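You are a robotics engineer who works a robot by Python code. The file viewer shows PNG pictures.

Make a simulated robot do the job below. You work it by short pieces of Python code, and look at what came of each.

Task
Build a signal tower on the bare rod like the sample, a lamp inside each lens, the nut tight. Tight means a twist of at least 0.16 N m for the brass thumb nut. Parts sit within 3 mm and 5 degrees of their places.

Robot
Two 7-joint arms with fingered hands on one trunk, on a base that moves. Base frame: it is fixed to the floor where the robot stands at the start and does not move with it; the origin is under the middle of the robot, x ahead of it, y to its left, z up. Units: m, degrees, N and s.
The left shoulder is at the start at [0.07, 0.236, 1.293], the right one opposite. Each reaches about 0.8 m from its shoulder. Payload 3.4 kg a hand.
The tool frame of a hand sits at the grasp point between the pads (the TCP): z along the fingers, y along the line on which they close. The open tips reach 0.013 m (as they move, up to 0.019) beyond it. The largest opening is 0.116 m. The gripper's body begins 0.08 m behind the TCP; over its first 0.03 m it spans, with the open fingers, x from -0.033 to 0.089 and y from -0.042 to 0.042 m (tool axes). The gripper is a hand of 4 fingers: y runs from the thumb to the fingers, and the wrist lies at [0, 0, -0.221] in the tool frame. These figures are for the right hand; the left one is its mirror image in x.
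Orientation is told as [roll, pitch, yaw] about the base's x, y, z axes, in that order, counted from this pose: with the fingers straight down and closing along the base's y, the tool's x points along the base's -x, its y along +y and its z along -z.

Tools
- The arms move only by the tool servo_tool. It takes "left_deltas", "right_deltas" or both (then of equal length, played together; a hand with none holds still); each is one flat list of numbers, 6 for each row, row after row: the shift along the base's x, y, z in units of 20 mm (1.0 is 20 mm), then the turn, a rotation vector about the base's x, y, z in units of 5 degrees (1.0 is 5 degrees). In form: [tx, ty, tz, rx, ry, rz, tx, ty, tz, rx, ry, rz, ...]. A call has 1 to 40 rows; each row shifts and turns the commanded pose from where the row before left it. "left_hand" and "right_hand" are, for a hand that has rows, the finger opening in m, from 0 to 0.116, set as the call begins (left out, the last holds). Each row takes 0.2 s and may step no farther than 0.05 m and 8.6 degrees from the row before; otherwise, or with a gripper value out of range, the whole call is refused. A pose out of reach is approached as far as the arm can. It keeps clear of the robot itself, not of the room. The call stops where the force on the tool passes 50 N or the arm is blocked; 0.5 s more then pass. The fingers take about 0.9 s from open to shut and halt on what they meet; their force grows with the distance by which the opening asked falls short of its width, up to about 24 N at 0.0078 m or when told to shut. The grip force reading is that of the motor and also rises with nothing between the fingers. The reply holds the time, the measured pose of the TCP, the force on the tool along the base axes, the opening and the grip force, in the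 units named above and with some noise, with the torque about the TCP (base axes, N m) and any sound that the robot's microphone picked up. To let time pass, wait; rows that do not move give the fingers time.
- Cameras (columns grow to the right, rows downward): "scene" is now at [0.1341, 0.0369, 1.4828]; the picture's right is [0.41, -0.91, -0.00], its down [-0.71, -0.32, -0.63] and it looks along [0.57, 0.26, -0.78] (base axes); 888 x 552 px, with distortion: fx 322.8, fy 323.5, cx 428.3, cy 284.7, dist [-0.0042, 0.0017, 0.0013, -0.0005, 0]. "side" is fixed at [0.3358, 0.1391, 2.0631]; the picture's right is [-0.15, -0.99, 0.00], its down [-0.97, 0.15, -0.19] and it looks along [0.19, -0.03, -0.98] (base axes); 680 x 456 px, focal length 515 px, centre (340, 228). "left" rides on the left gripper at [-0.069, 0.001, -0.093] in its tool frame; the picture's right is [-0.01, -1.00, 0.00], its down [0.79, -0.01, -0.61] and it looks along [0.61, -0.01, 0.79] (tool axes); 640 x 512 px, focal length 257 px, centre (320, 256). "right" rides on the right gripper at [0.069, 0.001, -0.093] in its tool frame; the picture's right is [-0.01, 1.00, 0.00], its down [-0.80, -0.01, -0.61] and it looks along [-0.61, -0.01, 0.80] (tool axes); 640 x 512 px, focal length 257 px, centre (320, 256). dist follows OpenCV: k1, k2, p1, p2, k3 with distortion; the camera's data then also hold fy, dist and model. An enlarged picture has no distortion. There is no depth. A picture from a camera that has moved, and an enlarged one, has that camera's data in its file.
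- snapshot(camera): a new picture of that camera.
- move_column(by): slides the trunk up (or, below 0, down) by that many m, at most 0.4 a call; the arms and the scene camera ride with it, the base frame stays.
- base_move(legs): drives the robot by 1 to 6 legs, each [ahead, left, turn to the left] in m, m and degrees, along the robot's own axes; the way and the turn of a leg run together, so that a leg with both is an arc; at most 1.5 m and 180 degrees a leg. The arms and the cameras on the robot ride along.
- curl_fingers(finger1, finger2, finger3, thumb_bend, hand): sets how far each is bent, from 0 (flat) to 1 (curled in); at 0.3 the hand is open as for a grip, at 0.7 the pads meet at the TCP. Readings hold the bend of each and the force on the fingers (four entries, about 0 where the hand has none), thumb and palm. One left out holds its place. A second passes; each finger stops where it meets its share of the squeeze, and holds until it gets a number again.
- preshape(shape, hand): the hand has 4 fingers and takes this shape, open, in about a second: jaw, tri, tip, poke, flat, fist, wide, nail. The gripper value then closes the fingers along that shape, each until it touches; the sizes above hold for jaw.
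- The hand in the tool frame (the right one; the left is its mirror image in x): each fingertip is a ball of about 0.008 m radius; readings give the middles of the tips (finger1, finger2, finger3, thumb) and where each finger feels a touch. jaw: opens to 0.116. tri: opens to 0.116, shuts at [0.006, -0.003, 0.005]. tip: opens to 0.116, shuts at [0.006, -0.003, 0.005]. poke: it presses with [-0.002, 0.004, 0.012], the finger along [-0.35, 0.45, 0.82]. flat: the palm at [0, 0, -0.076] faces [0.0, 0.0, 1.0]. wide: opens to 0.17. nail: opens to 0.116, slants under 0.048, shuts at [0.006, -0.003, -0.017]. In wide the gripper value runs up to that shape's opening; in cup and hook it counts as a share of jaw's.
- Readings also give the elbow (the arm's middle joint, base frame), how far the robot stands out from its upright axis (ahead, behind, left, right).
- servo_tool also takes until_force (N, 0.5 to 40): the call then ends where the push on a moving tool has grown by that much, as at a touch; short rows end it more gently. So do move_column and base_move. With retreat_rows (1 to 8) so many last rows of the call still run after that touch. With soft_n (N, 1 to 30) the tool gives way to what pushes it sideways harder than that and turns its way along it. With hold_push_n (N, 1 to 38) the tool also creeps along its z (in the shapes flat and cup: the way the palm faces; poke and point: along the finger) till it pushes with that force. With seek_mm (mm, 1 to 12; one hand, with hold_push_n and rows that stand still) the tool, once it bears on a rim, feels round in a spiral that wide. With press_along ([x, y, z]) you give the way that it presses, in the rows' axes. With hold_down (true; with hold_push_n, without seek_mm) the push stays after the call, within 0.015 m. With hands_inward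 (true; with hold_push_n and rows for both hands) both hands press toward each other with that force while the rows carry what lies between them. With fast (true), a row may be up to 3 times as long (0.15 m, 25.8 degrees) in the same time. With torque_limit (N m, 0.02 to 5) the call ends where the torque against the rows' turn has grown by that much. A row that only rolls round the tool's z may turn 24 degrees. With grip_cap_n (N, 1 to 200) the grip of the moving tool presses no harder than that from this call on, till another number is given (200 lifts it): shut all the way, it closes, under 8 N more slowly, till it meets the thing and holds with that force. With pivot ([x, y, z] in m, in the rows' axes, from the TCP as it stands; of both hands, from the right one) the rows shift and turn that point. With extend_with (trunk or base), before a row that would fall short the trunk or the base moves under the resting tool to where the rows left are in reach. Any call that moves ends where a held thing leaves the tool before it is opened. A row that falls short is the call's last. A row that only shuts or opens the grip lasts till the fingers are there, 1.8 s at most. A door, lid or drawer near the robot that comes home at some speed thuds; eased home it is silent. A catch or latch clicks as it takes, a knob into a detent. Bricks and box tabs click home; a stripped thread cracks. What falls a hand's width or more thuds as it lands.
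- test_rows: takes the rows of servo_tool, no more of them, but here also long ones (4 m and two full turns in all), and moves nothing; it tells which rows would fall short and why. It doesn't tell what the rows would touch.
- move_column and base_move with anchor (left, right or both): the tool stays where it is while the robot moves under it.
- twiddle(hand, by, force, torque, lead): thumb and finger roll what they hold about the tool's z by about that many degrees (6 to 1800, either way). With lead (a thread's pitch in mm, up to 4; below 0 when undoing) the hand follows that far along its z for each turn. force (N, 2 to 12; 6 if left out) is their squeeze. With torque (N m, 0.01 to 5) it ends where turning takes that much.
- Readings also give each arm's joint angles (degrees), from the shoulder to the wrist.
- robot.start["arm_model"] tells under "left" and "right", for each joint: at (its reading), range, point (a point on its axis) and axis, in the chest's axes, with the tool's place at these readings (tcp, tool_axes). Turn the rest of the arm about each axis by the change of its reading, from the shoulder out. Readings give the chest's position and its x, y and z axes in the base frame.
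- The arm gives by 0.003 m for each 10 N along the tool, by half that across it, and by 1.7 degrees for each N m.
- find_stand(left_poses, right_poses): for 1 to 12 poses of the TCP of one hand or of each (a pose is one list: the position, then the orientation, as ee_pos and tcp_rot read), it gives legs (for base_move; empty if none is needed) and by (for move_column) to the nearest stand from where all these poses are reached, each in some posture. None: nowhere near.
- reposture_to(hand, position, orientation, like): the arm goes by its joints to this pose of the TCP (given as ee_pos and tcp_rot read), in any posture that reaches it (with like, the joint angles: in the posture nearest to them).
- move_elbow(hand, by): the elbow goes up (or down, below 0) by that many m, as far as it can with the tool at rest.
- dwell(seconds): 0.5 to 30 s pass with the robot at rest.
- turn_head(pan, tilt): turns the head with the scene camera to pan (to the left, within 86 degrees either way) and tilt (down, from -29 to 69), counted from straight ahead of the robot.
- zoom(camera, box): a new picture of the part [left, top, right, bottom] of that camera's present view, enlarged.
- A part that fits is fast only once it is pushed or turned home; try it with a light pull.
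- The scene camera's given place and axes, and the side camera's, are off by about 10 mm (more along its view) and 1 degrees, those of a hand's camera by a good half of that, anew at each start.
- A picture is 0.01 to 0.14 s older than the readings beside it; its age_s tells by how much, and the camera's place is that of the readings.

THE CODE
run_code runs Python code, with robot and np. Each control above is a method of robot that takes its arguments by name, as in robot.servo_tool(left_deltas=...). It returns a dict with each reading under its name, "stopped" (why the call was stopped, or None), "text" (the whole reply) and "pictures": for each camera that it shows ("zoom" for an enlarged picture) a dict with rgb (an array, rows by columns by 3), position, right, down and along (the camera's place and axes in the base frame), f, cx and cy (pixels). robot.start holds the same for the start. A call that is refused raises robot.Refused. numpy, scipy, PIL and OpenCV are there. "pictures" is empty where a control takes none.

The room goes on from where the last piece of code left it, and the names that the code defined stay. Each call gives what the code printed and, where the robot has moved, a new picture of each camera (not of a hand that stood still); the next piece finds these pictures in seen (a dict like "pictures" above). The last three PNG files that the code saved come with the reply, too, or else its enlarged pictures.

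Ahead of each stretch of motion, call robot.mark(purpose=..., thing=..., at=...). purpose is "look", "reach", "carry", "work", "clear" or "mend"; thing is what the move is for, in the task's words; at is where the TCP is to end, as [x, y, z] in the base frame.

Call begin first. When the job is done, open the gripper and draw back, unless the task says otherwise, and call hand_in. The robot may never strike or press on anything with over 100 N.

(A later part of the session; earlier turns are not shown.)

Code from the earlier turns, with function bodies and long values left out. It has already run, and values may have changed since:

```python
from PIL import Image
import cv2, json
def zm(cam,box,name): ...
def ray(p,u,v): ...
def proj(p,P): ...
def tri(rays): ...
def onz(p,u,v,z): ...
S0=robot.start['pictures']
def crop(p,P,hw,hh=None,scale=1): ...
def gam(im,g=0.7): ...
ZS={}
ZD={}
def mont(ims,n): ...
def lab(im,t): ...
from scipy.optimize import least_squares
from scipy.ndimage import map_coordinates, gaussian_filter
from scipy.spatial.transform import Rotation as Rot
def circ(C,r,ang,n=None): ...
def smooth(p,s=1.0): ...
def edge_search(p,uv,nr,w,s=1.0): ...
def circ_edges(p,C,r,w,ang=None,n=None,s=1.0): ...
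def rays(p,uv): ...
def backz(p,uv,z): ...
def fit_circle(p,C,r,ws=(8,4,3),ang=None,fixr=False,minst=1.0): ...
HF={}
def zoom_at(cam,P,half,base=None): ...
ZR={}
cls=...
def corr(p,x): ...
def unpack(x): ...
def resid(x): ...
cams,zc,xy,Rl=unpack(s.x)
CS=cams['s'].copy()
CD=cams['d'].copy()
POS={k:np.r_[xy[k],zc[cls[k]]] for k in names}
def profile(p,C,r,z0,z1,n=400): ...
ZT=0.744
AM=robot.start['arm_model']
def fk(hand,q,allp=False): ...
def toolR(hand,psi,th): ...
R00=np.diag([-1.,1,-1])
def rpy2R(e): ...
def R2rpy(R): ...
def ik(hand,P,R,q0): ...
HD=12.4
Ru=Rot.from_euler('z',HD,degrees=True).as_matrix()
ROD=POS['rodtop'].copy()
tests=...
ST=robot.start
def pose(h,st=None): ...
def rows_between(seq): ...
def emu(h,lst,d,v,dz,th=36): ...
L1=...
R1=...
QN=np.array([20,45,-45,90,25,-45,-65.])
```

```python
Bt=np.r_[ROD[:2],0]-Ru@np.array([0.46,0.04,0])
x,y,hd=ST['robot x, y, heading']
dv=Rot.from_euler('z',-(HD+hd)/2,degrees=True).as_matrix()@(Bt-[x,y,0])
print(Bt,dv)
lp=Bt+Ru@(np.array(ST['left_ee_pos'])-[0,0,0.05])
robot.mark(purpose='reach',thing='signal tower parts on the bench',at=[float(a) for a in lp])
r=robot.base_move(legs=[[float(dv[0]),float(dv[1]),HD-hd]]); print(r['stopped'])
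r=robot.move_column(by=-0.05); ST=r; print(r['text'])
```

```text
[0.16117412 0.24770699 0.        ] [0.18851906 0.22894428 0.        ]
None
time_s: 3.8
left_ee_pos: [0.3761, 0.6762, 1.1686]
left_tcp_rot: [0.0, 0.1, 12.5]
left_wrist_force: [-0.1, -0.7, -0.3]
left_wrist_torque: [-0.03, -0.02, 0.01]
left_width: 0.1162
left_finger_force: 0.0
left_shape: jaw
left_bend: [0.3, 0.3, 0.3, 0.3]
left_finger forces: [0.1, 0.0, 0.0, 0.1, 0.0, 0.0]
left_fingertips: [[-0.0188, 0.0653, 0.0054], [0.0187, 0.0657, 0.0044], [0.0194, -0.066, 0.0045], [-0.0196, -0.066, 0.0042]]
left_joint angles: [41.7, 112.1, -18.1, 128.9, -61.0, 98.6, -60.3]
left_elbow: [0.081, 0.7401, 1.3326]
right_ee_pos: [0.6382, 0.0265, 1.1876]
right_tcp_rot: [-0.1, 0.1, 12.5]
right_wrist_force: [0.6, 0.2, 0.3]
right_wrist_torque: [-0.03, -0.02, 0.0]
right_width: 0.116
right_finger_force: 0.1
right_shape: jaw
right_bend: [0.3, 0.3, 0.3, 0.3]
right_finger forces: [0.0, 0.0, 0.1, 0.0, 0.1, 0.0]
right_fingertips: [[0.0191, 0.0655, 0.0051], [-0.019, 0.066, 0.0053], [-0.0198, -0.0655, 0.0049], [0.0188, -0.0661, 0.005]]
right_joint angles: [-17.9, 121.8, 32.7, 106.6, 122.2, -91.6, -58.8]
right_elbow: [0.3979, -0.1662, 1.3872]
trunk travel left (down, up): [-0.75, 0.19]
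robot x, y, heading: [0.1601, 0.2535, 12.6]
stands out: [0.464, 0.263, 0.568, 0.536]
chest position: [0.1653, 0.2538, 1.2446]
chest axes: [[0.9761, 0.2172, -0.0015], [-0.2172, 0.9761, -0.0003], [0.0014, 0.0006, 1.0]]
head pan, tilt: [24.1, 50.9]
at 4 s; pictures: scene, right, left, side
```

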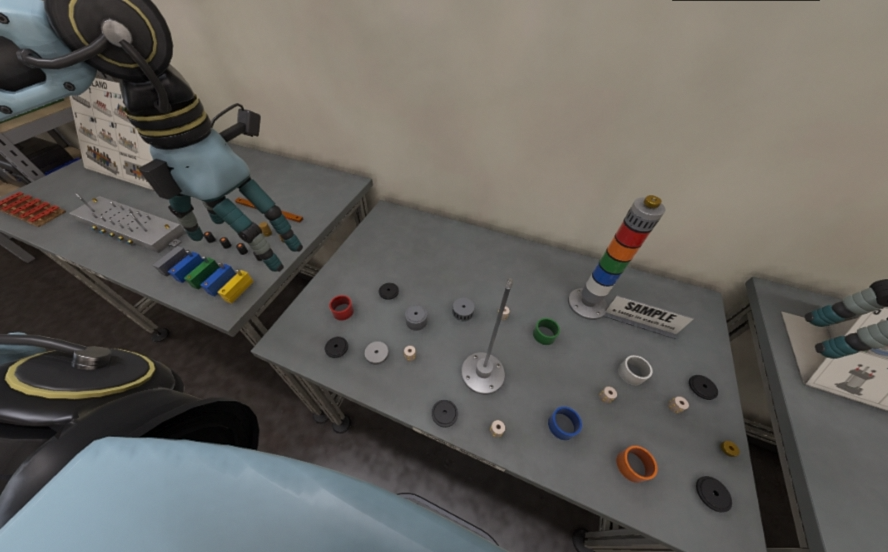

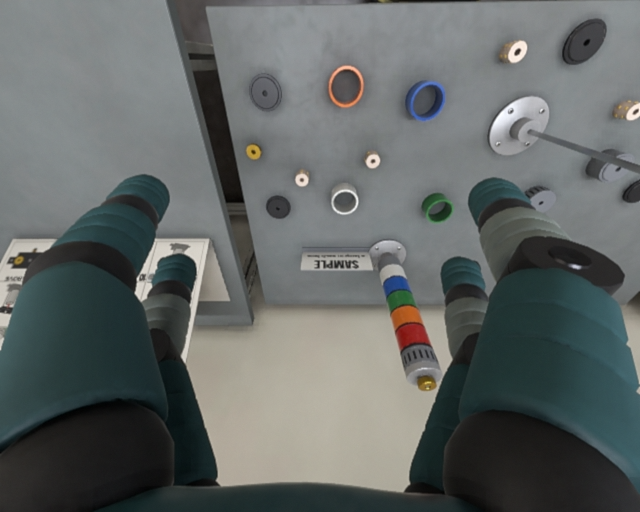

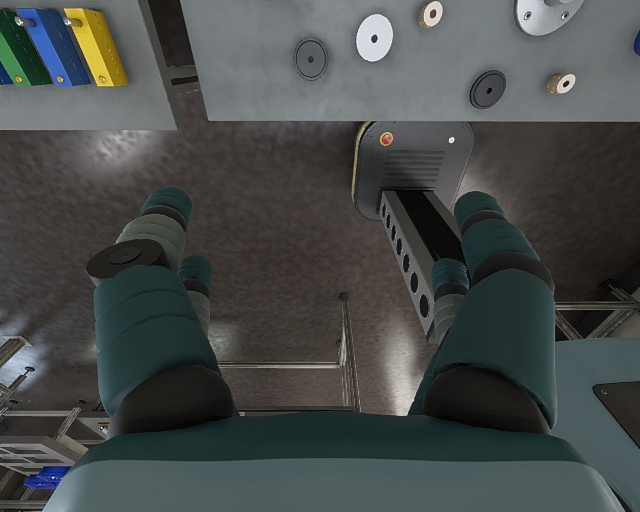

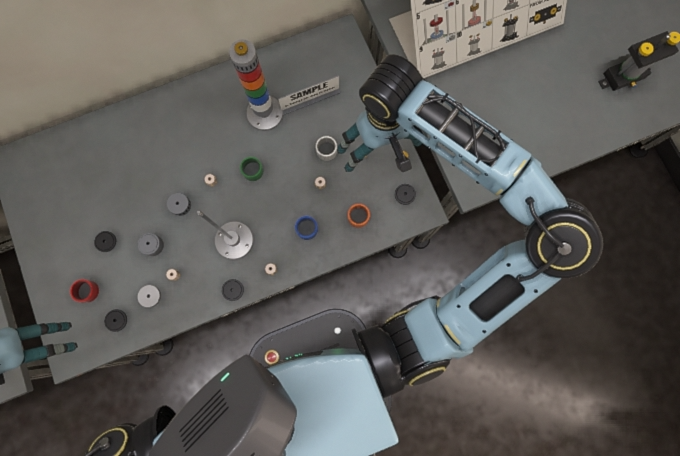

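```python
names=list(POS.keys()); cls['red']='lens'
def camR(p): 
    R=np.array([p['right'],p['down'],p['along']],float).T
    U,_,Vt=np.linalg.svd(R); return U@Vt
def mount(p,x):
    R=camR(p); q=dict(p); q['position']=np.array(p['position'])+R@x[:3]
    R2=R@Rot.from_rotvec(x[3:6]).as_matrix()
    q['right'],q['down'],q['along']=R2.T
    return q
def w2c(p,x): R=camR(p); return np.r_[R.T@x[:3],R.T@x[3:]]
MC={'scene':w2c(S0['scene'],CS),'side':w2c(S0['side'],CD),'right':w2c(S0['right'],cams['r']),'left':np.zeros(6)}
def nrm(p,uv): return np.array([(uv[0]-p['cx'])/p['f'],(uv[1]-p['cy'])/p.get('fy',p['f'])])
def bare(p): return {k:p[k] for k in('position','right','down','along')}
VIEWS=[]
for cam,D,j in(('scene',ZS,0),('side',ZD,1)):
    V={'cam':cam,'p':bare(S0[cam]),'obs':{},'rad':{}}
    for k in D:
        p=D[k][0]; V['obs'][k]=(nrm(p,proj(p,HF[k][j][0])[0]),(2.5 if k in('rodtop','samptop','discB') else 0.7)/p['f'])
    VIEWS.append(V)
VIEWS.append({'cam':'right','p':bare(S0['right']),'obs':{k:(nrm(p,proj(p,o[0])[0]),0.9/p['f']) for k,(p,o) in ZR.items()}})
def snap(cam): return robot.snapshot(camera=cam)['pictures'][cam]
for i in range(3):
    r=robot.snapshot(camera='right'); p=r['pictures']['right']; print(p['position'],p['along'],r.get('right_ee_pos'))
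FR={'lens':0.0278,'rodtop':0.003,'rodbase':0.0178,'samptop':0.0135}
def observe(cam,ks,w0=14,show=True,name='obs.png',add=True):
    base=snap(cam); bm=mount(base,MC[cam]); V={'cam':cam,'p':bare(base),'obs':{}}; ims=[]
    H,W=base['rgb'].shape[:2]
    for k in ks:
        P=POS[k]; dist=(P-bm['position'])@bm['along']
        u,v=proj(bm,P)[0]
        if dist<0.02 or not(8<u<W-8 and 8<v<H-8): print(k,'out'); continue
        half=min(H/2,max(H/12,base['f']*0.05/dist))
        p=zoom_at(cam,P,half,bm); pm=mount(p,MC[cam]); sc=p['f']/dist/1000
        # coarse search on the plane
        r0=FR.get(cls[k],0.0046); ro={'lamp':0.0128,'nut':0.0133,'cap':0.0277,'buzz':0.0277,'lens':0.0244}.get(cls[k])
        im=smooth(pm,max(1.0,0.4*sc)); G=np.sqrt(sum(np.gradient(im[...,c],axis=a)**2 for c in range(3) for a in(0,1)))**0.5
        ang=np.linspace(0,2*np.pi,40,endpoint=False)
        T=circ([0,0,0],r0,ang); 
        if ro: T=np.r_[T,circ([0,0,0],ro,ang)]
        g=np.arange(-w0,w0+.1,0.7)/1000; DX=np.stack(np.meshgrid(g,g,[0]),-1).reshape(-1,3)
        uv=proj(pm,(P+DX[:,None]+T[None]).reshape(-1,3))
        scs=map_coordinates(G,[uv[:,1]-.5,uv[:,0]-.5],order=1).reshape(len(DX),-1).mean(1)
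        C=P+DX[scs.argmax()]
        C,r,uv,e=fit_circle(pm,C,r0,ws=(max(3,1.2*sc),max(3,.7*sc),max(2.5,.5*sc)))
        good=len(uv)>70 and abs(r-r0)<0.0006+0.03*r0
        print(k,((C-P)*1000).round(1)[:2],'d %.1f n %d e %.2f'%(r*2000,len(uv),e),'' if good else 'BAD')
        if good: V['obs'][k]=(nrm(pm,proj(pm,C)[0]),max(0.8/p['f'],0.00012/dist)*(2 if k in('rodtop','samptop') else 1))
        a=gam(p['rgb']).copy()
        for q in proj(pm,circ(C,r,ang)): cv2.circle(a,(int(q[0]),int(q[1])),1,(255,0,255),-1)
        ims.append(lab(crop({**pm,'rgb':a},C,38*sc,scale=110/(38*sc))[:219,:219],k))
    if add: VIEWS.append(V)
    if show and ims: Image.fromarray(mont(ims,6)).save(name)
    return V
V=observe('scene',[k for k in names if k not in('lampC',)],name='o1.png')
V=observe('right',['discD','nut','discE','lampE','white','lampD','orange','blue','green','lampB','discC','rodbase','lampA','samptop'],name='o2.png')
V=observe('left',['discA','cap','lampA','discC','lampB'],w0=20,name='o3.png')
```

```text
[0.5705 0.0121 1.2807] [ 0.5938  0.1247 -0.7949] None
[0.5705 0.0121 1.2807] [ 0.5938  0.1247 -0.7949] None
[0.5705 0.0121 1.2807] [ 0.5938  0.1247 -0.7949] None
body [-3.4  3.5] d 9.1 n 120 e 0.10 
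buzz [-3.6  3.4] d 9.3 n 120 e 0.11 
cap [-3.4  3.5] d 9.4 n 120 e 0.09 
discA [-3.4  3.3] d 9.1 n 101 e 0.09 
discB [-3.4  3.2] d 9.1 n 120 e 0.12 
discC [-3.4  3.4] d 9.3 n 120 e 0.08 
discD [-3.3  3.6] d 9.1 n 120 e 0.06 
discE [-3.4  3.6] d 9.1 n 120 e 0.00 
lampA [-3.4  3.5] d 9.3 n 120 e 0.10 
lampB [-3.3  3.5] d 9.4 n 120 e 0.08 
lampD [-3.4  3.6] d 9.3 n 120 e 0.07 
lampE [-3.4  3.6] d 9.3 n 120 e 0.08 
nut [-3.3  3.6] d 8.6 n 113 e 0.09 
white [-3.4  3.7] d 55.6 n 120 e 0.08 
blue [-3.3  3.6] d 55.6 n 120 e 0.01 
green [-3.6  3.6] d 55.5 n 120 e 0.09 
orange [-3.3  3.6] d 55.6 n 120 e 0.07 
rodtop [-6.6  2.6] d 5.8 n 108 e 0.15 
rodbase [-3.4  3.4] d 35.7 n 112 e 0.09 
samptop [-3.3  3.6] d 27.7 n 108 e 0.14 
red [-3.5  3.5] d 55.6 n 120 e 0.10 
discD [-4.  3.] d 9.1 n 120 e 0.06 
nut [-4.2  3. ] d 9.1 n 119 e 0.08 
discE [-4.5  3. ] d 9.1 n 112 e 0.08 
lampE [-4.5  2.8] d 9.3 n 120 e 0.08 
white [-4.6  2.7] d 55.7 n 120 e 0.08 
lampD [-4.4  2.4] d 9.4 n 120 e 0.07 
orange [-4.   2.5] d 55.6 n 120 e 0.05 
blue [-4.2  2.1] d 55.5 n 119 e 0.05 
green [-4.6  2.5] d 55.6 n 118 e 0.09 
lampB [-4.1  1.7] d 9.2 n 120 e 0.05 
discC [-4.2  1.8] d 9.1 n 120 e 0.02 
rodbase [-4.5  2. ] d 35.7 n 108 e 0.07 
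lampA out
samptop [-4.9  2.6] d 27.9 n 106 e 0.20 
discA [-8.5 -0.8] d 9.1 n 120 e 0.05 
cap [-8.7  1.1] d 10.0 n 116 e 0.05 
lampA out
discC [-7.7  4.1] d 9.1 n 120 e 0.05 
lampB [-7.8  6.3] d 9.1 n 120 e 0.05
at 4 s; pictures: o1.png, o2.png, o3.png
```

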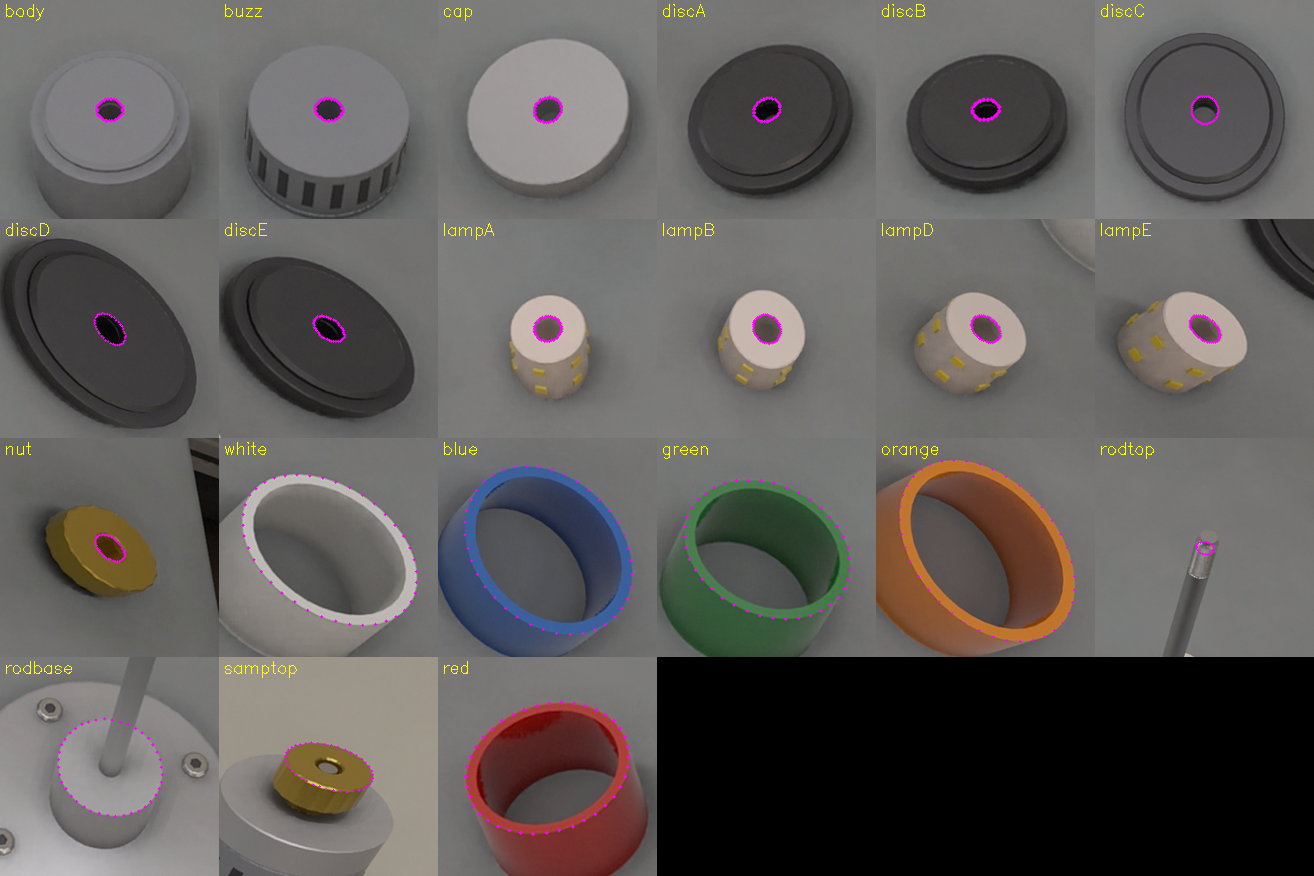

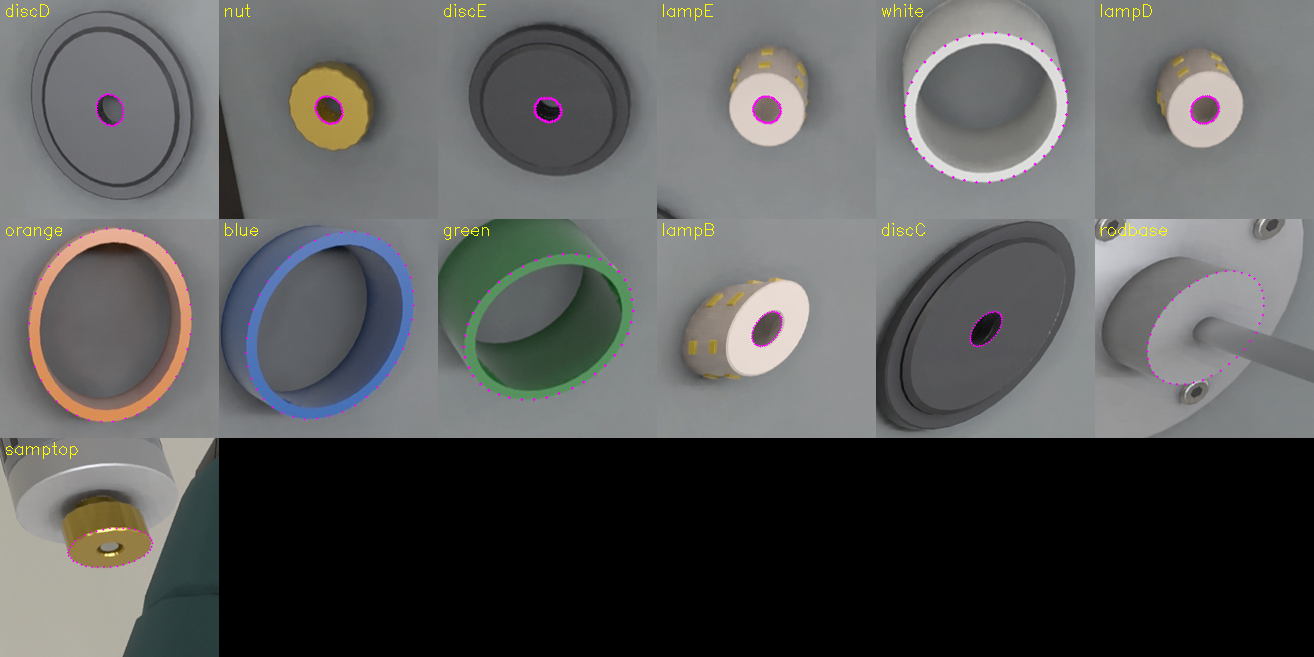

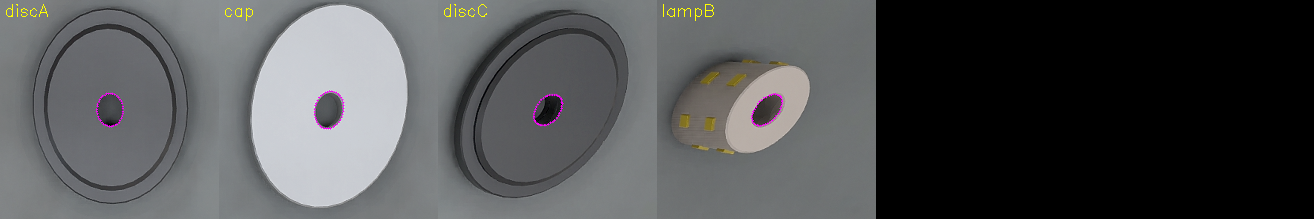

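```python
VIEWS[3]['obs'].pop('rodtop')
for V in VIEWS[:3]: V['old']=True
CAMS=['scene','side','right','left']
ODO=np.zeros(3)
def BA(verbose=True):
    global ODO
    cl=sorted(set(cls[k] for k in names)); nV=len(VIEWS)
    x0=np.r_[np.concatenate([MC[c] for c in CAMS]),ODO,[np.mean([POS[k][2] for k in names if cls[k]==c]) for c in cl],np.concatenate([POS[k][:2] for k in names]),np.concatenate([V.get('n',np.zeros(6)) for V in VIEWS])]
    i1=27;i2=i1+len(cl);i3=i2+2*len(names)
    ci=np.array([cl.index(cls[k]) for k in names])
    pre=[(np.array(V['p']['position']),camR(V['p']),np.array([names.index(k) for k in V['obs']],int),np.array([o[0] for o in V['obs'].values()]).reshape(-1,2),np.array([o[1] for o in V['obs'].values()])) for V in VIEWS]
    it,ib=names.index('rodtop'),names.index('rodbase')
    def res(x,split=False):
        P=np.c_[x[i2:i3].reshape(-1,2),x[i1:i2][ci]]; r=[];per=[]
        for j,V in enumerate(VIEWS):
            t,R,idx,ob,sg=pre[j]; m=x[6*CAMS.index(V['cam']):][:6]+x[i3+6*j:][:6]
            t=t+R@m[:3]; R=R@Rot.from_rotvec(m[3:]).as_matrix()
            if V.get('old') and V['cam']!='side':
                Rz=Rot.from_rotvec([0,0,x[26]]).as_matrix(); t=Rz@t+[x[24],x[25],0]; R=Rz@R
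            c=(P[idx]-t)@R; e=(c[:,:2]/c[:,2:]-ob)/sg[:,None]; r.append(e.ravel()); per.append(e)
            r.append(x[i3+6*j:][:6]/np.r_[[0.0003]*3,[np.radians(0.06)]*3])
        for j,c in enumerate(CAMS):
            sp,sa=(0.008,0.6) if j<2 else (0.004,0.4)
            r.append(x[6*j:6*j+6]/np.r_[sp,sp,sp*(2 if j<2 else 1.5),[np.radians(sa)]*3])
        r.append(x[24:27]/[0.005,0.005,0.004]); r.append((P[it,:2]-P[ib,:2])/0.0007)
        for fn in EXTRA: r.append(np.atleast_1d(fn(x,P)))
        return (P,per) if split else np.concatenate(r)
    s=least_squares(res,x0,x_scale=0.003,loss='soft_l1',f_scale=2)
    P,per=res(s.x,True); sd=np.sqrt(np.diag(np.linalg.inv(s.jac.T@s.jac)))
    for j,c in enumerate(CAMS): MC[c]=s.x[6*j:6*j+6].copy()
    ODO=s.x[24:27].copy()
    for j,V in enumerate(VIEWS): V['n']=s.x[i3+6*j:][:6].copy()
    for j,k in enumerate(names): POS[k]=P[j].copy()
    if verbose:
        print('cost',round(s.cost,1),'n',len(s.fun),'odo',ODO.round(4))
        for j,c in enumerate(CAMS): print(c,(MC[c][:3]*1000).round(1),np.degrees(MC[c][3:]).round(2),'sd',(sd[6*j:6*j+3]*1000).round(1))
        for V,e in zip(VIEWS,per): print(V['cam'],len(e),'max',np.abs(e).max().round(1) if len(e) else 0,(V['n'][:3]*1000).round(1),np.degrees(V['n'][3:]).round(2),[k for k,q in zip(V['obs'],e) if np.abs(q).max()>3])
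        print('rod',POS['rodtop'].round(4),POS['rodbase'].round(4),'disc z',POS['discA'][2].round(4),'sd',(sd[i2+2*ib:][:2]*1000).round(1),(sd[i1+cl.index('disc')]*1000).round(1))
EXTRA=[]
BA()
def chest(st=None):
    st=st or ST
    return np.array(st['chest position']),np.array(st['chest axes']).T
cp,cR=chest()
HD=12.5
def TR(h,psi,th=36): return toolR(h,psi+HD,th)
PL=POS['body']+Ru@np.array([-0.045,0.012,0.12])
RL=TR('left',-15)
q,e,mg=ik('left',cR.T@(PL-cp),cR.T@RL,QN); print(q.round(0),e,mg)
for t in np.linspace(0,1,11):
    qq=np.array(ST['left_joint angles'])*(1-t)+q*t; p,r,pts=fk('left',qq,True); pw=cp+cR@p
    print('  ',pw.round(3),'to rod',np.linalg.norm(pw[:2]-POS['rodtop'][:2]).round(3))
```

```text
cost 10.5 n 233 odo [-0.0017  0.0018  0.0003]
scene [  7.8   5.5 -27.2] [ 0.07 -0.07  0.43] sd [3.  3.2 4.1]
side [-1.8  7.1 -0.9] [-0.02 -0.27  0.76] sd [3.6 3.9 6. ]
right [0.4 0.  9.2] [ 0.05 -0.22 -0.82] sd [3.3 3.2 4.3]
left [-0.8  1.6 -5.2] [-0.04  0.05  0.03] sd [3.5 3.6 3.9]
scene 21 max 0.5 [-0.  -0.   0.1] [ 0.01 -0.    0.01] []
side 21 max 0.4 [-0.  0. -0.] [-0.   -0.    0.01] []
right 5 max 0.4 [-0.  -0.  -0.1] [ 0.01  0.   -0.04] []
scene 20 max 0.3 [ 0.   0.1 -0.1] [-0.01 -0.   -0.  ] []
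right 13 max 0.3 [0.  0.  0.1] [-0.01 -0.01  0.02] []
left 4 max 0.2 [-0.  0. -0.] [-0.  0.  0.] []
rod [0.5963 0.3864 1.0749] [0.596  0.3861 0.781 ] disc z 0.7531 sd [3.5 2.9] 5.4
[ 24.  70. -52. 123.  36. -51. -46.] 0.0004693993766792708 21.063395225858102
   [0.375 0.676 1.171] to rod 0.365
   [0.419 0.613 1.156] to rod 0.288
   [0.459 0.557 1.164] to rod 0.219
   [0.501 0.521 1.185] to rod 0.165
   [0.545 0.51  1.204] to rod 0.134
   [0.588 0.522 1.209] to rod 0.136
   [0.626 0.549 1.188] to rod 0.165
   [0.65  0.579 1.138] to rod 0.2
   [0.652 0.602 1.065] to rod 0.223
   [0.626 0.609 0.979] to rod 0.225
   [0.571 0.598 0.898] to rod 0.213
at 4 s; pictures: none, as the robot has not moved
```

```python
def fl(a): return [float(x) for x in a]
def brief(r,h):
    print('t',r['time_s'],'stop:',r['stopped'],'| P',r[h+'_ee_pos'],'rpy',r[h+'_tcp_rot'],'F',r[h+'_wrist_force'],'T',r[h+'_wrist_torque'],'w',r[h+'_width'],'gf',r[h+'_finger_force'],'q',r[h+'_joint angles'])
    for l in r['text'].split('\n'):
        if ':' not in l or l.split(':')[0] not in r or 'sound' in l: print('   >',l)
robot.mark(purpose='reach',thing='grey body of the signal tower',at=fl(PL))
r=robot.preshape(shape='tip',hand='left')
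r=robot.reposture_to(hand='left',position=fl(PL),orientation=fl(R2rpy(RL)),like=fl(q)); ST=r
print(r['text']); print(PL,R2rpy(RL))
```

```text
time_s: 7.8
left_ee_pos: [0.5717, 0.5994, 0.8977]
left_tcp_rot: [0.0, 35.9, 177.3]
left_wrist_force: [-0.1, 0.2, -1.5]
left_wrist_torque: [-0.02, -0.01, -0.01]
left_width: 0.1163
left_finger_force: 0.1
left_shape: tip
left_bend: [0.3, 0.3, 0.3, 0.3]
left_finger forces: [0.0, 0.1, 0.0, 0.0, 0.0, 0.0]
left_fingertips: [[-0.0188, 0.0653, 0.0054], [0.0187, 0.0657, 0.0044], [0.0194, -0.066, 0.0045], [-0.0196, -0.066, 0.0042]]
left_joint angles: [24.2, 70.5, -51.8, 123.0, 35.8, -50.6, -45.9]
left_elbow: [0.1842, 0.755, 1.1483]
right_ee_pos: [0.6383, 0.0267, 1.1872]
right_tcp_rot: [-0.1, 0.1, 12.5]
right_wrist_force: [0.0, 0.3, 1.1]
right_wrist_torque: [0.0, 0.04, 0.02]
right_width: 0.116
right_finger_force: 0.0
right_shape: jaw
right_bend: [0.3, 0.3, 0.3, 0.3]
right_finger forces: [0.0, 0.0, 0.0, 0.1, 0.0, 0.1]
right_fingertips: [[0.0191, 0.0655, 0.0051], [-0.019, 0.066, 0.0053], [-0.0198, -0.0655, 0.0049], [0.0188, -0.0661, 0.005]]
right_joint angles: [-17.8, 121.8, 32.7, 106.8, 122.1, -91.5, -58.7]
right_elbow: [0.3979, -0.1662, 1.3872]
trunk travel left (down, up): [-0.75, 0.19]
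robot x, y, heading: [0.1601, 0.2535, 12.6]
stands out: [0.521, 0.263, 0.559, 0.537]
chest position: [0.164, 0.2532, 1.2446]
chest axes: [[0.9761, 0.2172, -0.002], [-0.2172, 0.9761, 0.0], [0.002, 0.0004, 1.0]]
head pan, tilt: [24.1, 50.9]
[0.57096322 0.59835735 0.89818036] [  0.   36.  177.5]
at 8 s; pictures: scene, left, side
```

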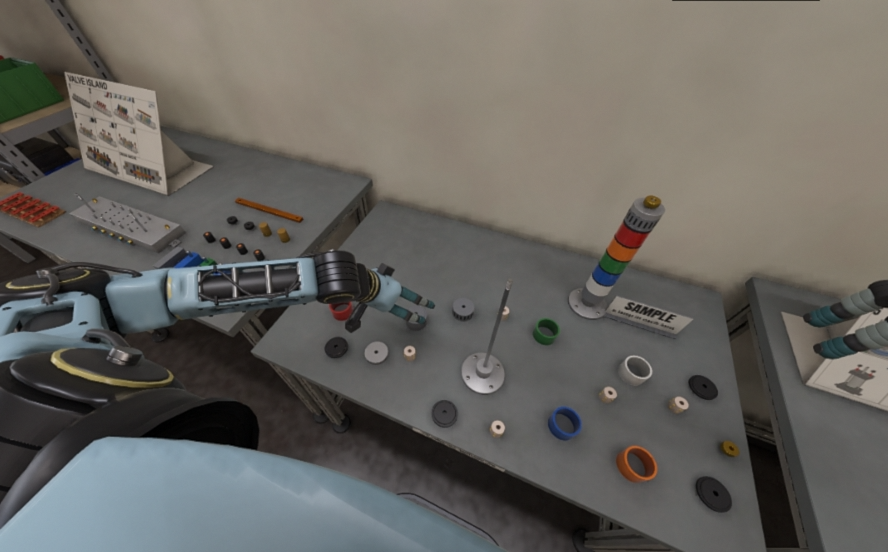

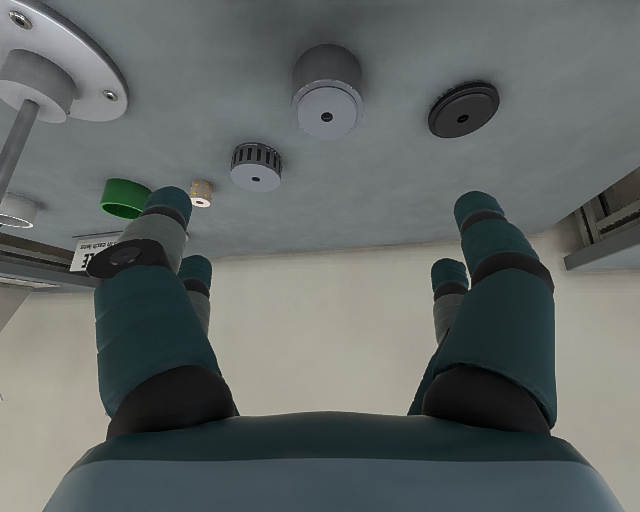

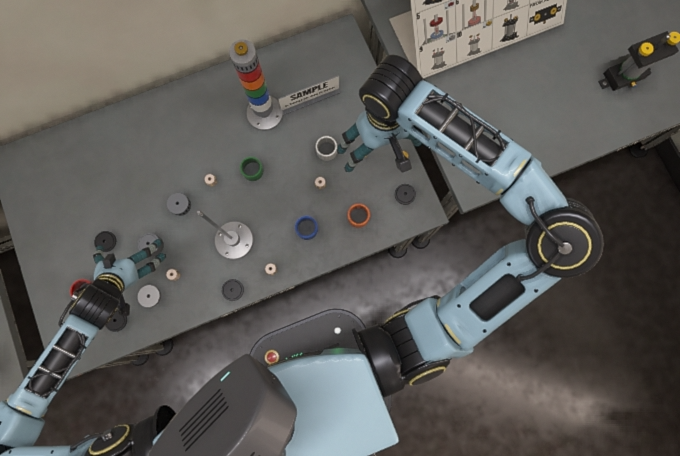

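```python
V=observe('left',['body','buzz','discB','lampC','rodbase'],w0=12,name='o1.png')
BA()
print(POS['body'])
```

```text
body [-4.7  4. ] d 9.1 n 120 e 0.04 
buzz [-6.5  5.6] d 9.0 n 120 e 0.06 
discB [-4.2  2.7] d 9.2 n 120 e 0.02 
lampC [-7.8  7.5] d 8.7 n 120 e 0.10 
rodbase [-4.8  8.7] d 34.8 n 90 e 0.06 
cost 11.3 n 249 odo [-0.0018  0.0003  0.0004]
scene [  6.9   6.2 -27.2] [ 0.06 -0.16  0.35] sd [2.  1.9 3.8]
side [-1.4  7.  -2.4] [-0.04 -0.3   0.64] sd [2.8 3.  4.7]
right [ 0.3 -0.4 10.6] [ 0.05 -0.14 -0.9 ] sd [2.3 2.2 3.9]
left [-2.   2.1 -4.3] [-0.03  0.03 -0.17] sd [0.9 3.1 2.3]
scene 21 max 0.5 [-0.  -0.1  0. ] [0.01 0.   0.  ] []
side 21 max 0.5 [-0.  0. -0.] [-0.   -0.    0.01] []
right 5 max 0.4 [-0.  -0.  -0.1] [ 0.01  0.   -0.04] []
scene 20 max 0.4 [ 0.   0.1 -0.1] [-0.01 -0.   -0.  ] []
right 13 max 0.3 [0.  0.  0.1] [-0.01 -0.01  0.02] []
left 4 max 0.4 [-0. -0. -0.] [ 0.   -0.01  0.02] []
left 5 max 0.2 [-0.  0. -0.] [-0.    0.01 -0.02] []
rod [0.5962 0.3877 1.073 ] [0.5959 0.3875 0.778 ] disc z 0.7501 sd [1.7 1. ] 3.8
[0.6169999  0.59853126 0.77509155]
at 8 s; pictures: o1.png
```

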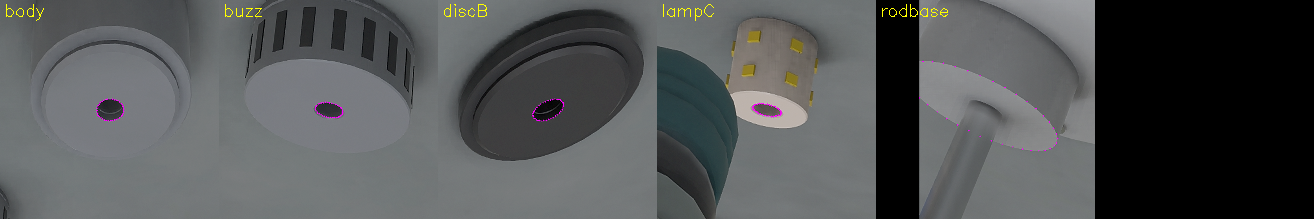

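```python
def tips_w(h,st=None):
    st=st or ST; P,R=pose(h,st); return P+np.array(st[h+'_fingertips'])@R.T
def sphere_outline(p,C,r,n=60):
    o=np.array(p['position']); d=C-o; D=np.linalg.norm(d)
    return proj(p,circ(C-d/D*r*r/D,r*np.sqrt(1-(r/D)**2),np.linspace(0,2*np.pi,n,endpoint=False),d))
def show_tips(h,cam,name,half=None):
    base=mount(snap(cam),MC[cam]); ims=[]
    for T in tips_w(h):
        dist=(T-base['position'])@base['along']
        p=mount(zoom_at(cam,T,max(base['rgb'].shape[0]/12,base['f']*0.02/dist),base),MC[cam]); a=gam(p['rgb']).copy(); sc=p['f']/dist/1000
        for q in sphere_outline(p,T,0.008): cv2.circle(a,(int(q[0]),int(q[1])),1,(255,0,255),-1)
        ims.append(crop({**p,'rgb':a},T,20*sc,scale=150/(20*sc))[:299,:299])
    return np.hstack(ims)
Image.fromarray(np.vstack([show_tips('left',c,'') for c in('left','scene','side')]+[show_tips('right','right','')])).save('t.png')
```

```text
at 8 s; pictures: t.png
```

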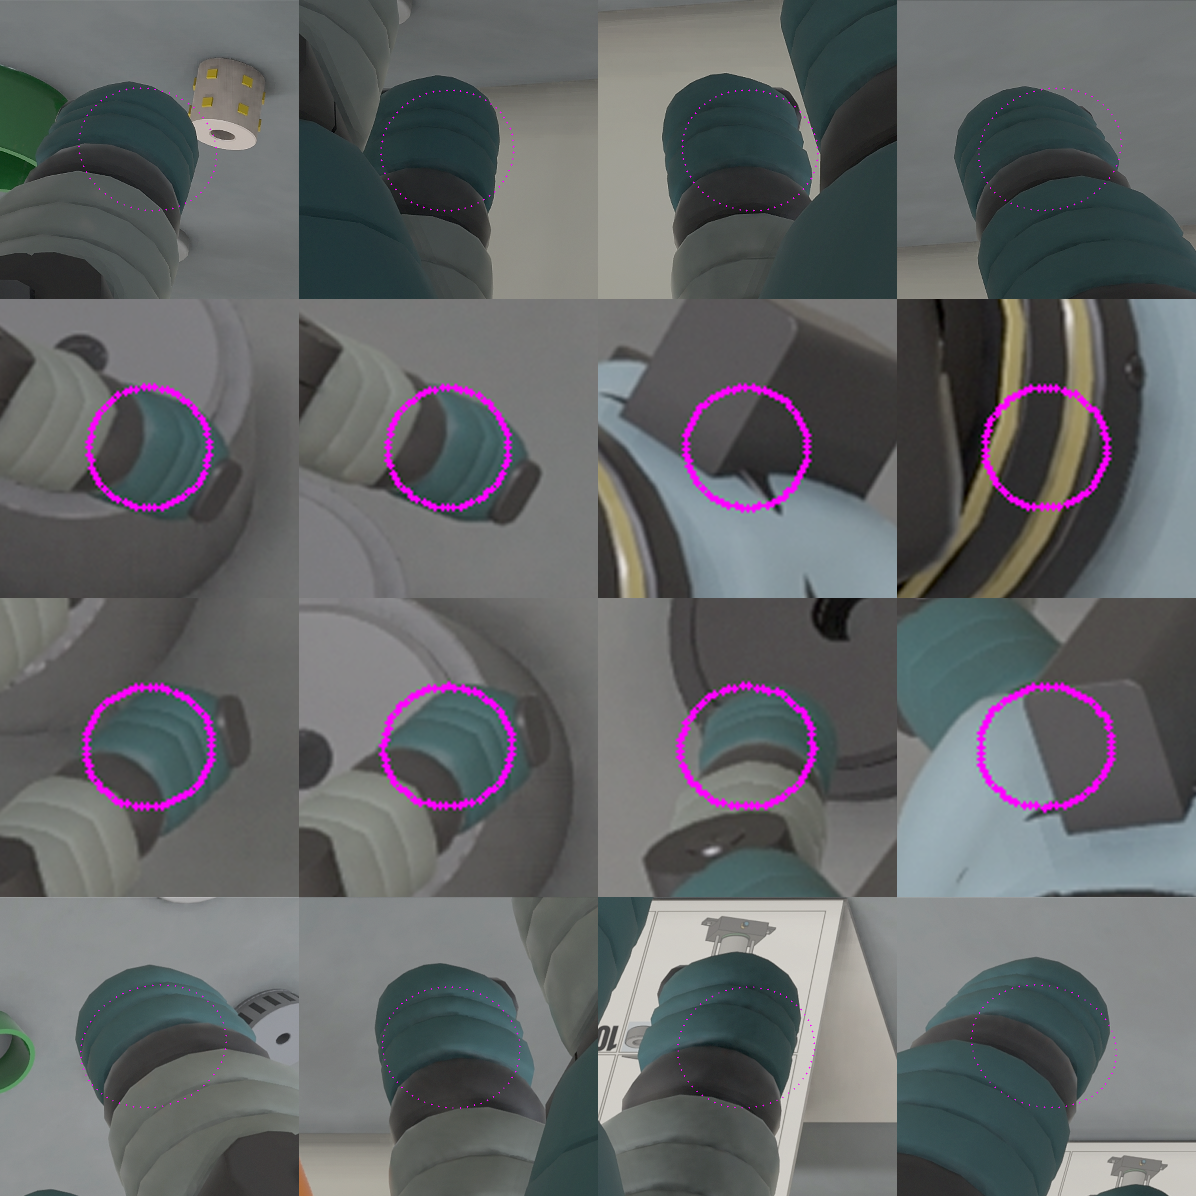

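```python
TIPOBS=[]
for h,offs in(('left',[(-18,-1),(-13,-7),(-19,-9),(-24,5)]),('right',[(0,-13),(-6,-17),(-17,-27),(-10,-20)])):
    b=snap(h); bm=mount(b,MC[h]); R=camR(b); Rm=camR(bm)
    for T,o in zip(tips_w(h),offs):
        c=Rm.T@(T-bm['position']); xy_=(c[:2]+np.array(o)/7500.)/c[2]
        TIPOBS.append((h,R.T@(T-b['position']),xy_))
def tipres(x,P):
    r=[]
    for h,c0,xy_ in TIPOBS:
        m=x[6*CAMS.index(h):][:6]; c=Rot.from_rotvec(m[3:]).as_matrix().T@(c0-m[:3])
        r+=list((c[:2]-xy_*c[2])/np.array([0.0007,0.0015]))
    return np.array(r)
EXTRA=[tipres]; BA(); print(POS['body'])
def upd(r):
    global ST
    ST=r; return r
def slerp(R0,R1,t): return Rot.from_rotvec(Rot.from_matrix(R1@R0.T).as_rotvec()*t).as_matrix()@R0
def plan(h,wps,v=0.2,w=38,start=None,rnd=0.04,rspan=(0,1),acc=0.5,vend=0.0):
    """rounded polyline through wps=[P,...,(P_last)], orientation R given with the last: wps=[(P,R or None)]"""
    P0_,R0=start or pose(h)
    pts=[P0_]+[np.array(p,float) for p,_ in wps]; R1=wps[-1][1] if wps[-1][1] is not None else R0
    dense=[pts[0]]
    for i in range(1,len(pts)-1):
        a,b,c=pts[i-1:i+2]; la,lc=np.linalg.norm(b-a),np.linalg.norm(c-b)
        ra=min(rnd,la*(0.5 if i>1 else 0.6)); rc=min(rnd,lc*(0.5 if i<len(pts)-2 else 0.6))
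        A=b+(a-b)/la*ra; C=b+(c-b)/lc*rc
        for t in np.linspace(0,1,12): dense.append((1-t)**2*A+2*t*(1-t)*b+t*t*C)
    dense.append(pts[-1]); dense=np.array(dense)
    s=np.r_[0,np.cumsum(np.linalg.norm(np.diff(dense,axis=0),axis=1))]; L=s[-1]
    ang=np.degrees(Rot.from_matrix(R1@R0.T).magnitude())
    n=max(1,int(np.ceil(max(L/v+min(v/acc,np.sqrt(L/acc)),ang/w)/0.2)))
    while True:
        k=min(n/2,max(1,v/acc/0.2)); t=np.arange(n)+0.5
        sp=np.minimum(1,np.minimum(t/k,(n-t)/k)); u=np.r_[0,np.cumsum(sp)]/sp.sum()
        ur=np.clip((u-rspan[0])/(rspan[1]-rspan[0]),0,1)
        if np.diff(ur).max()*ang<8.3 and np.diff(u).max()*L<min(0.048,v*0.2*1.15): break
        n+=1
    return [(np.array([np.interp(a*L,s,dense[:,i]) for i in range(3)]) if L>0 else P0_,slerp(R0,R1,b)) for a,b in zip(u,ur)]
def run(h,seq,hand=None,quiet=False,**kw):
    rows=rows_between(seq); r=None
    for i in range(0,len(rows),240):
        a={h+'_deltas':rows[i:i+240]}
        if hand is not None and i==0: a[h+'_hand']=hand
        r=upd(robot.servo_tool(**a,**kw))
        if r['stopped']: break
    if not quiet:
        brief(r,h); P,R=pose(h); print('   err mm',((P-seq[-1][0])*1000).round(1),'deg',np.degrees(Rot.from_matrix(R@seq[-1][1].T).as_rotvec()).round(2))
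    return r
P1=POS['body']+Ru@np.array([-0.012,0,0.045])
robot.mark(purpose='reach',thing='grey body of the signal tower',at=fl(P1))
r=run('left',plan('left',[(P1,RL)],v=0.12),hand=0.076)
print(r['left_fingertips'],r['left_bend'])
```

```text
cost 19.0 n 265 odo [-0.0003  0.0004  0.0004]
scene [  7.9   5.3 -26.6] [ 0.06 -0.31  0.13] sd [1.  1.1 0.7]
side [-2.2  5.9 -1.3] [-0.   -0.34  0.38] sd [2.  2.3 1.2]
right [ 1.1  2.  11.7] [ 0.04  0.01 -1.12] sd [0.4 0.7 0.5]
left [-0.4  2.7 -4.7] [-0.07  0.13 -0.42] sd [0.4 0.8 0.5]
scene 21 max 0.5 [-0.  -0.1  0. ] [0.01 0.   0.01] []
side 21 max 1.0 [-0.  0. -0.] [-0. -0.  0.] []
right 5 max 0.4 [-0.  -0.  -0.1] [ 0.01  0.   -0.04] []
scene 20 max 0.4 [ 0.   0.1 -0. ] [-0.01 -0.01 -0.  ] []
right 13 max 0.4 [0.1 0.  0.1] [-0.01  0.    0.02] []
left 4 max 0.6 [-0.2  0.1 -0. ] [-0.02 -0.03 -0.02] []
left 5 max 0.7 [-0.2 -0.   0.1] [ 0.01 -0.01  0.  ] []
rod [0.5967 0.3887 1.0738] [0.5964 0.3885 0.7792] disc z 0.7514 sd [0.5 0.4] 0.8
[0.61678342 0.59955841 0.77580834]
t 9.8 stop: None | P [0.6067, 0.5955, 0.8219] rpy [0.0, 36.2, 177.4] F [-0.4, 0.2, -0.5] T [0.0, -0.02, 0.0] w 0.0757 gf 0.0 q [23.8, 57.2, -55.8, 105.7, 29.2, -44.5, -49.8]
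   err mm [ 1.6 -1.5  1.1] deg [-0.01 -0.2  -0.1 ]
[[-0.0193, 0.0466, 0.0043], [0.0188, 0.0467, 0.0033], [0.0187, -0.0461, 0.0052], [-0.019, -0.0463, 0.0051]] [0.44, 0.44, 0.44, 0.44]
at 10 s; pictures: scene, left, side
```

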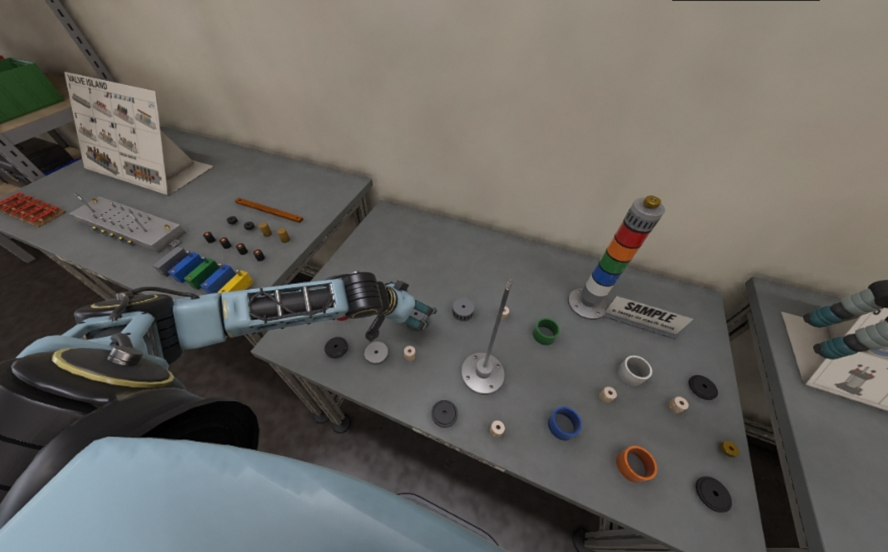

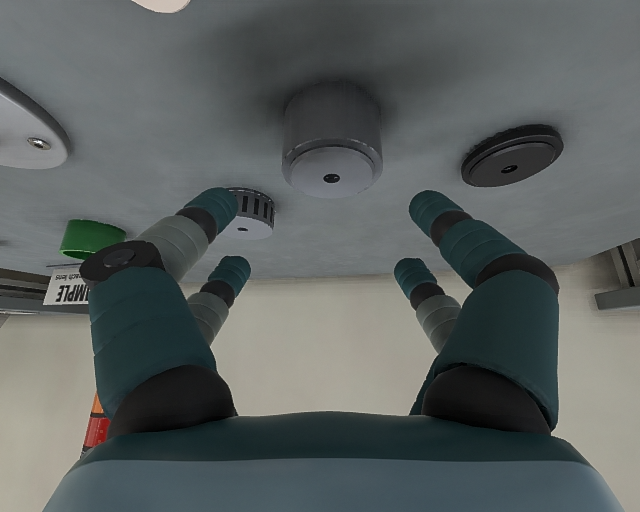

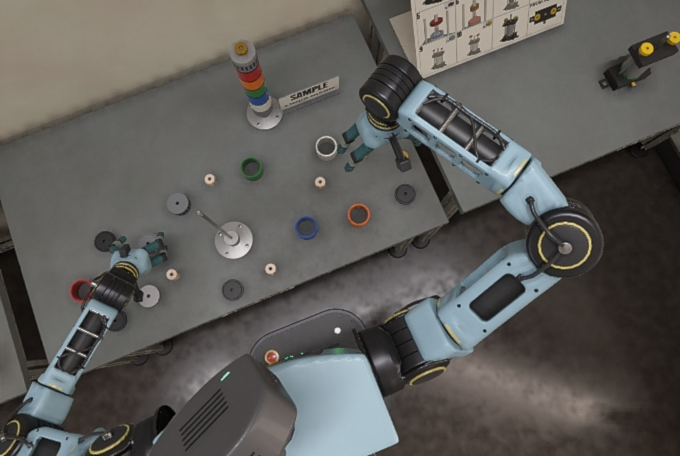

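```python
V=observe('left',['body','discB'],w0=5,name='o1.png')
BA(); print(POS['body'])
Image.fromarray(np.vstack([show_tips('left',c,'') for c in('left','scene','side')])).save('t.png')
p=zoom_at('scene',pose('left')[0]+[-0.04,0,0.04],42,mount(snap('scene'),MC['scene'])); Image.fromarray(gam(p['rgb'])).save('h.png')
```

```text
body [1.7 0.2] d 9.4 n 120 e 0.05 
discB [1.  1.7] d 9.3 n 119 e 0.04 
cost 23.0 n 275 odo [-0.      0.0006  0.0005]
scene [  8.    5.2 -26.6] [ 0.06 -0.32  0.1 ] sd [1.  1.1 0.7]
side [-2.7  5.6 -1.1] [-0.01 -0.33  0.34] sd [2.  2.3 1.1]
right [ 1.1  2.1 11.7] [ 0.03  0.05 -1.14] sd [0.4 0.7 0.5]
left [-0.6  2.5 -4.7] [-0.09  0.14 -0.43] sd [0.4 0.7 0.5]
scene 21 max 0.5 [ 0.  -0.1  0. ] [0.01 0.01 0.01] []
side 21 max 0.7 [-0.  0. -0.] [-0. -0.  0.] []
right 5 max 0.5 [-0. -0. -0.] [ 0.01  0.   -0.04] []
scene 20 max 0.4 [ 0.   0.1 -0. ] [-0.01 -0.01 -0.01] []
right 13 max 0.6 [0.2 0.1 0.1] [-0.01  0.01  0.03] []
left 4 max 0.7 [-0.2  0.1 -0.1] [-0.02 -0.01 -0.02] []
left 5 max 1.4 [-0.2  0.2 -0.1] [0.   0.01 0.  ] []
left 2 max 0.8 [-0.1 -0.3  0.2] [ 0.02 -0.05 -0.  ] []
rod [0.5966 0.389  1.074 ] [0.5964 0.3887 0.7796] disc z 0.7519 sd [0.5 0.4] 0.8
[0.61641373 0.59948368 0.77655508]
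at 10 s; pictures: o1.png, t.png, h.png
```

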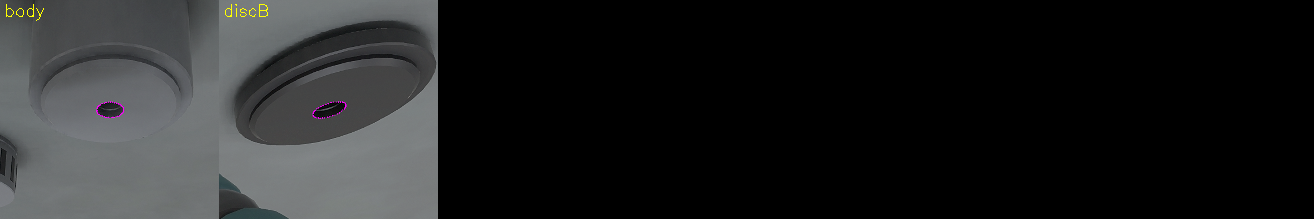

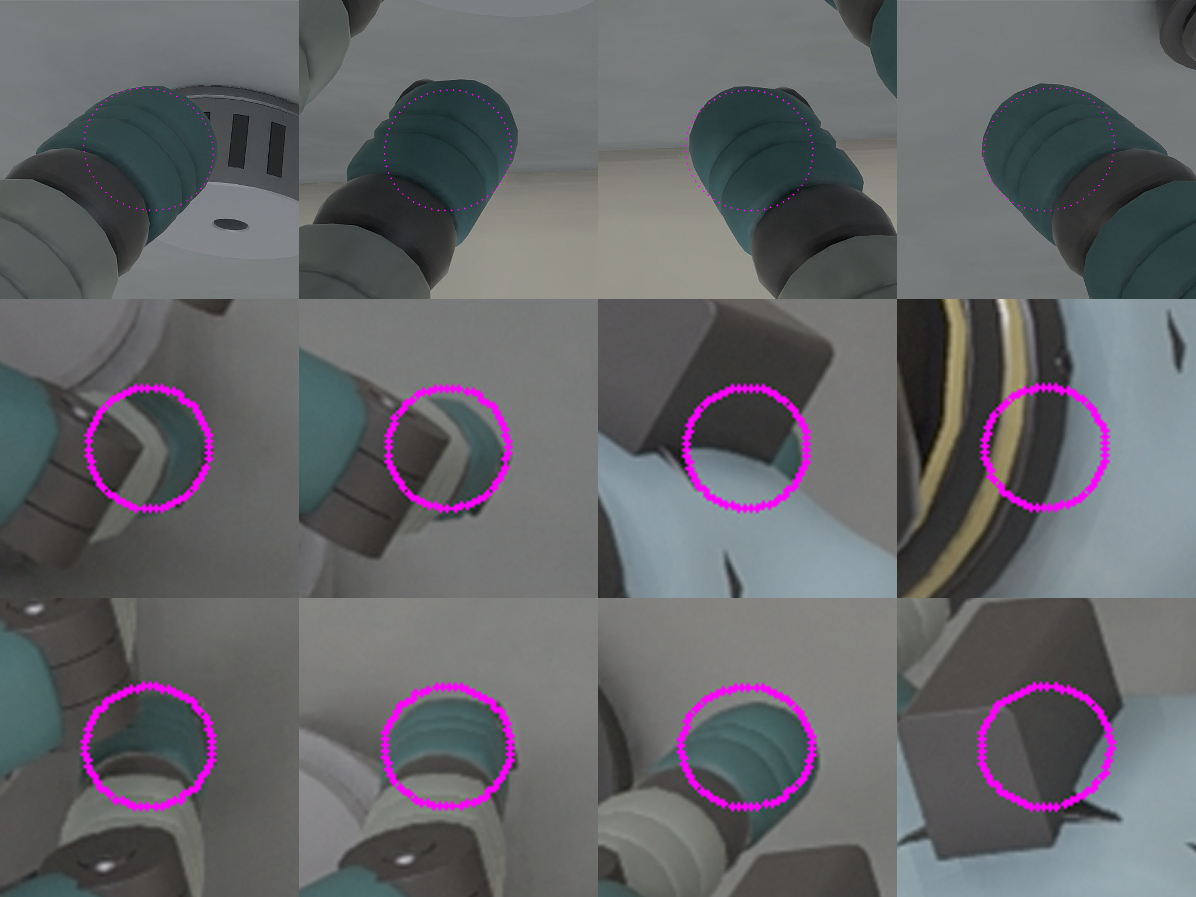

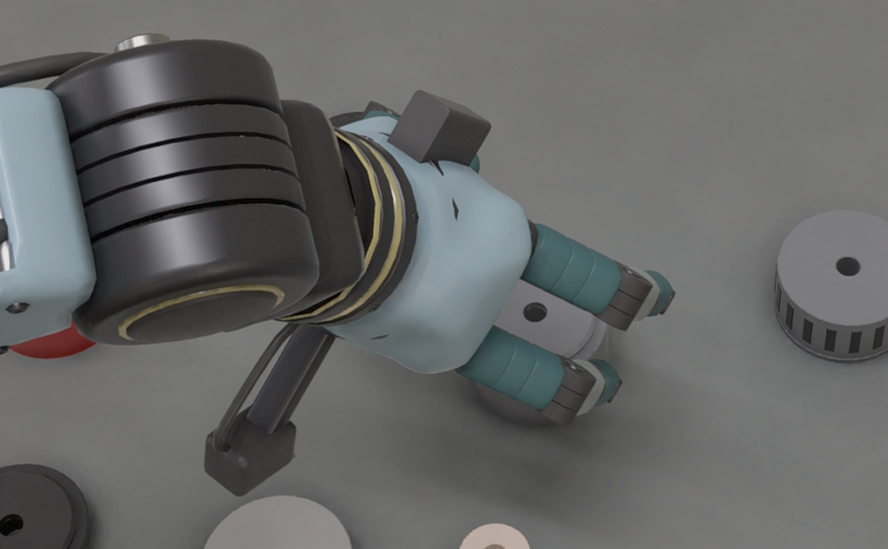

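```python
Pl,Rl_=pose('left')
cen=Pl+Rl_@np.array([0.01,0,-0.10])
ps=mount(zoom_at('scene',cen,46,mount(snap('scene'),MC['scene'])),MC['scene'])
pdd=mount(zoom_at('side',cen,38,mount(snap('side'),MC['side'])),MC['side'])
def draw_tool(p,P,R):
    a=gam(p['rgb']).copy()
    def L(A,B,c): 
        u=proj(p,np.array([P+R@np.array(A),P+R@np.array(B)])).astype(int); cv2.line(a,tuple(u[0]),tuple(u[1]),c,1)
    L([0,0,0],[0,0,-0.221],(255,0,0))
    for z in(-0.08,-0.11):
        c=[(0.033,0.042),(0.033,-0.042),(-0.033,-0.042),(-0.033,0.042)]
        for i in range(4): L([*c[i],z],[*c[(i+1)%4],z],(0,255,0))
    G=np.array([-0.019,0,0.005])
    L(G,G+0.25*np.array([np.sin(np.radians(42)),0,-np.cos(np.radians(42))]),(255,255,0))
    return a
Image.fromarray(draw_tool(ps,Pl,Rl_)).save('h1.png');Image.fromarray(draw_tool(pdd,Pl,Rl_)).save('h2.png')
```

```text
at 10 s; pictures: h1.png, h2.png
```

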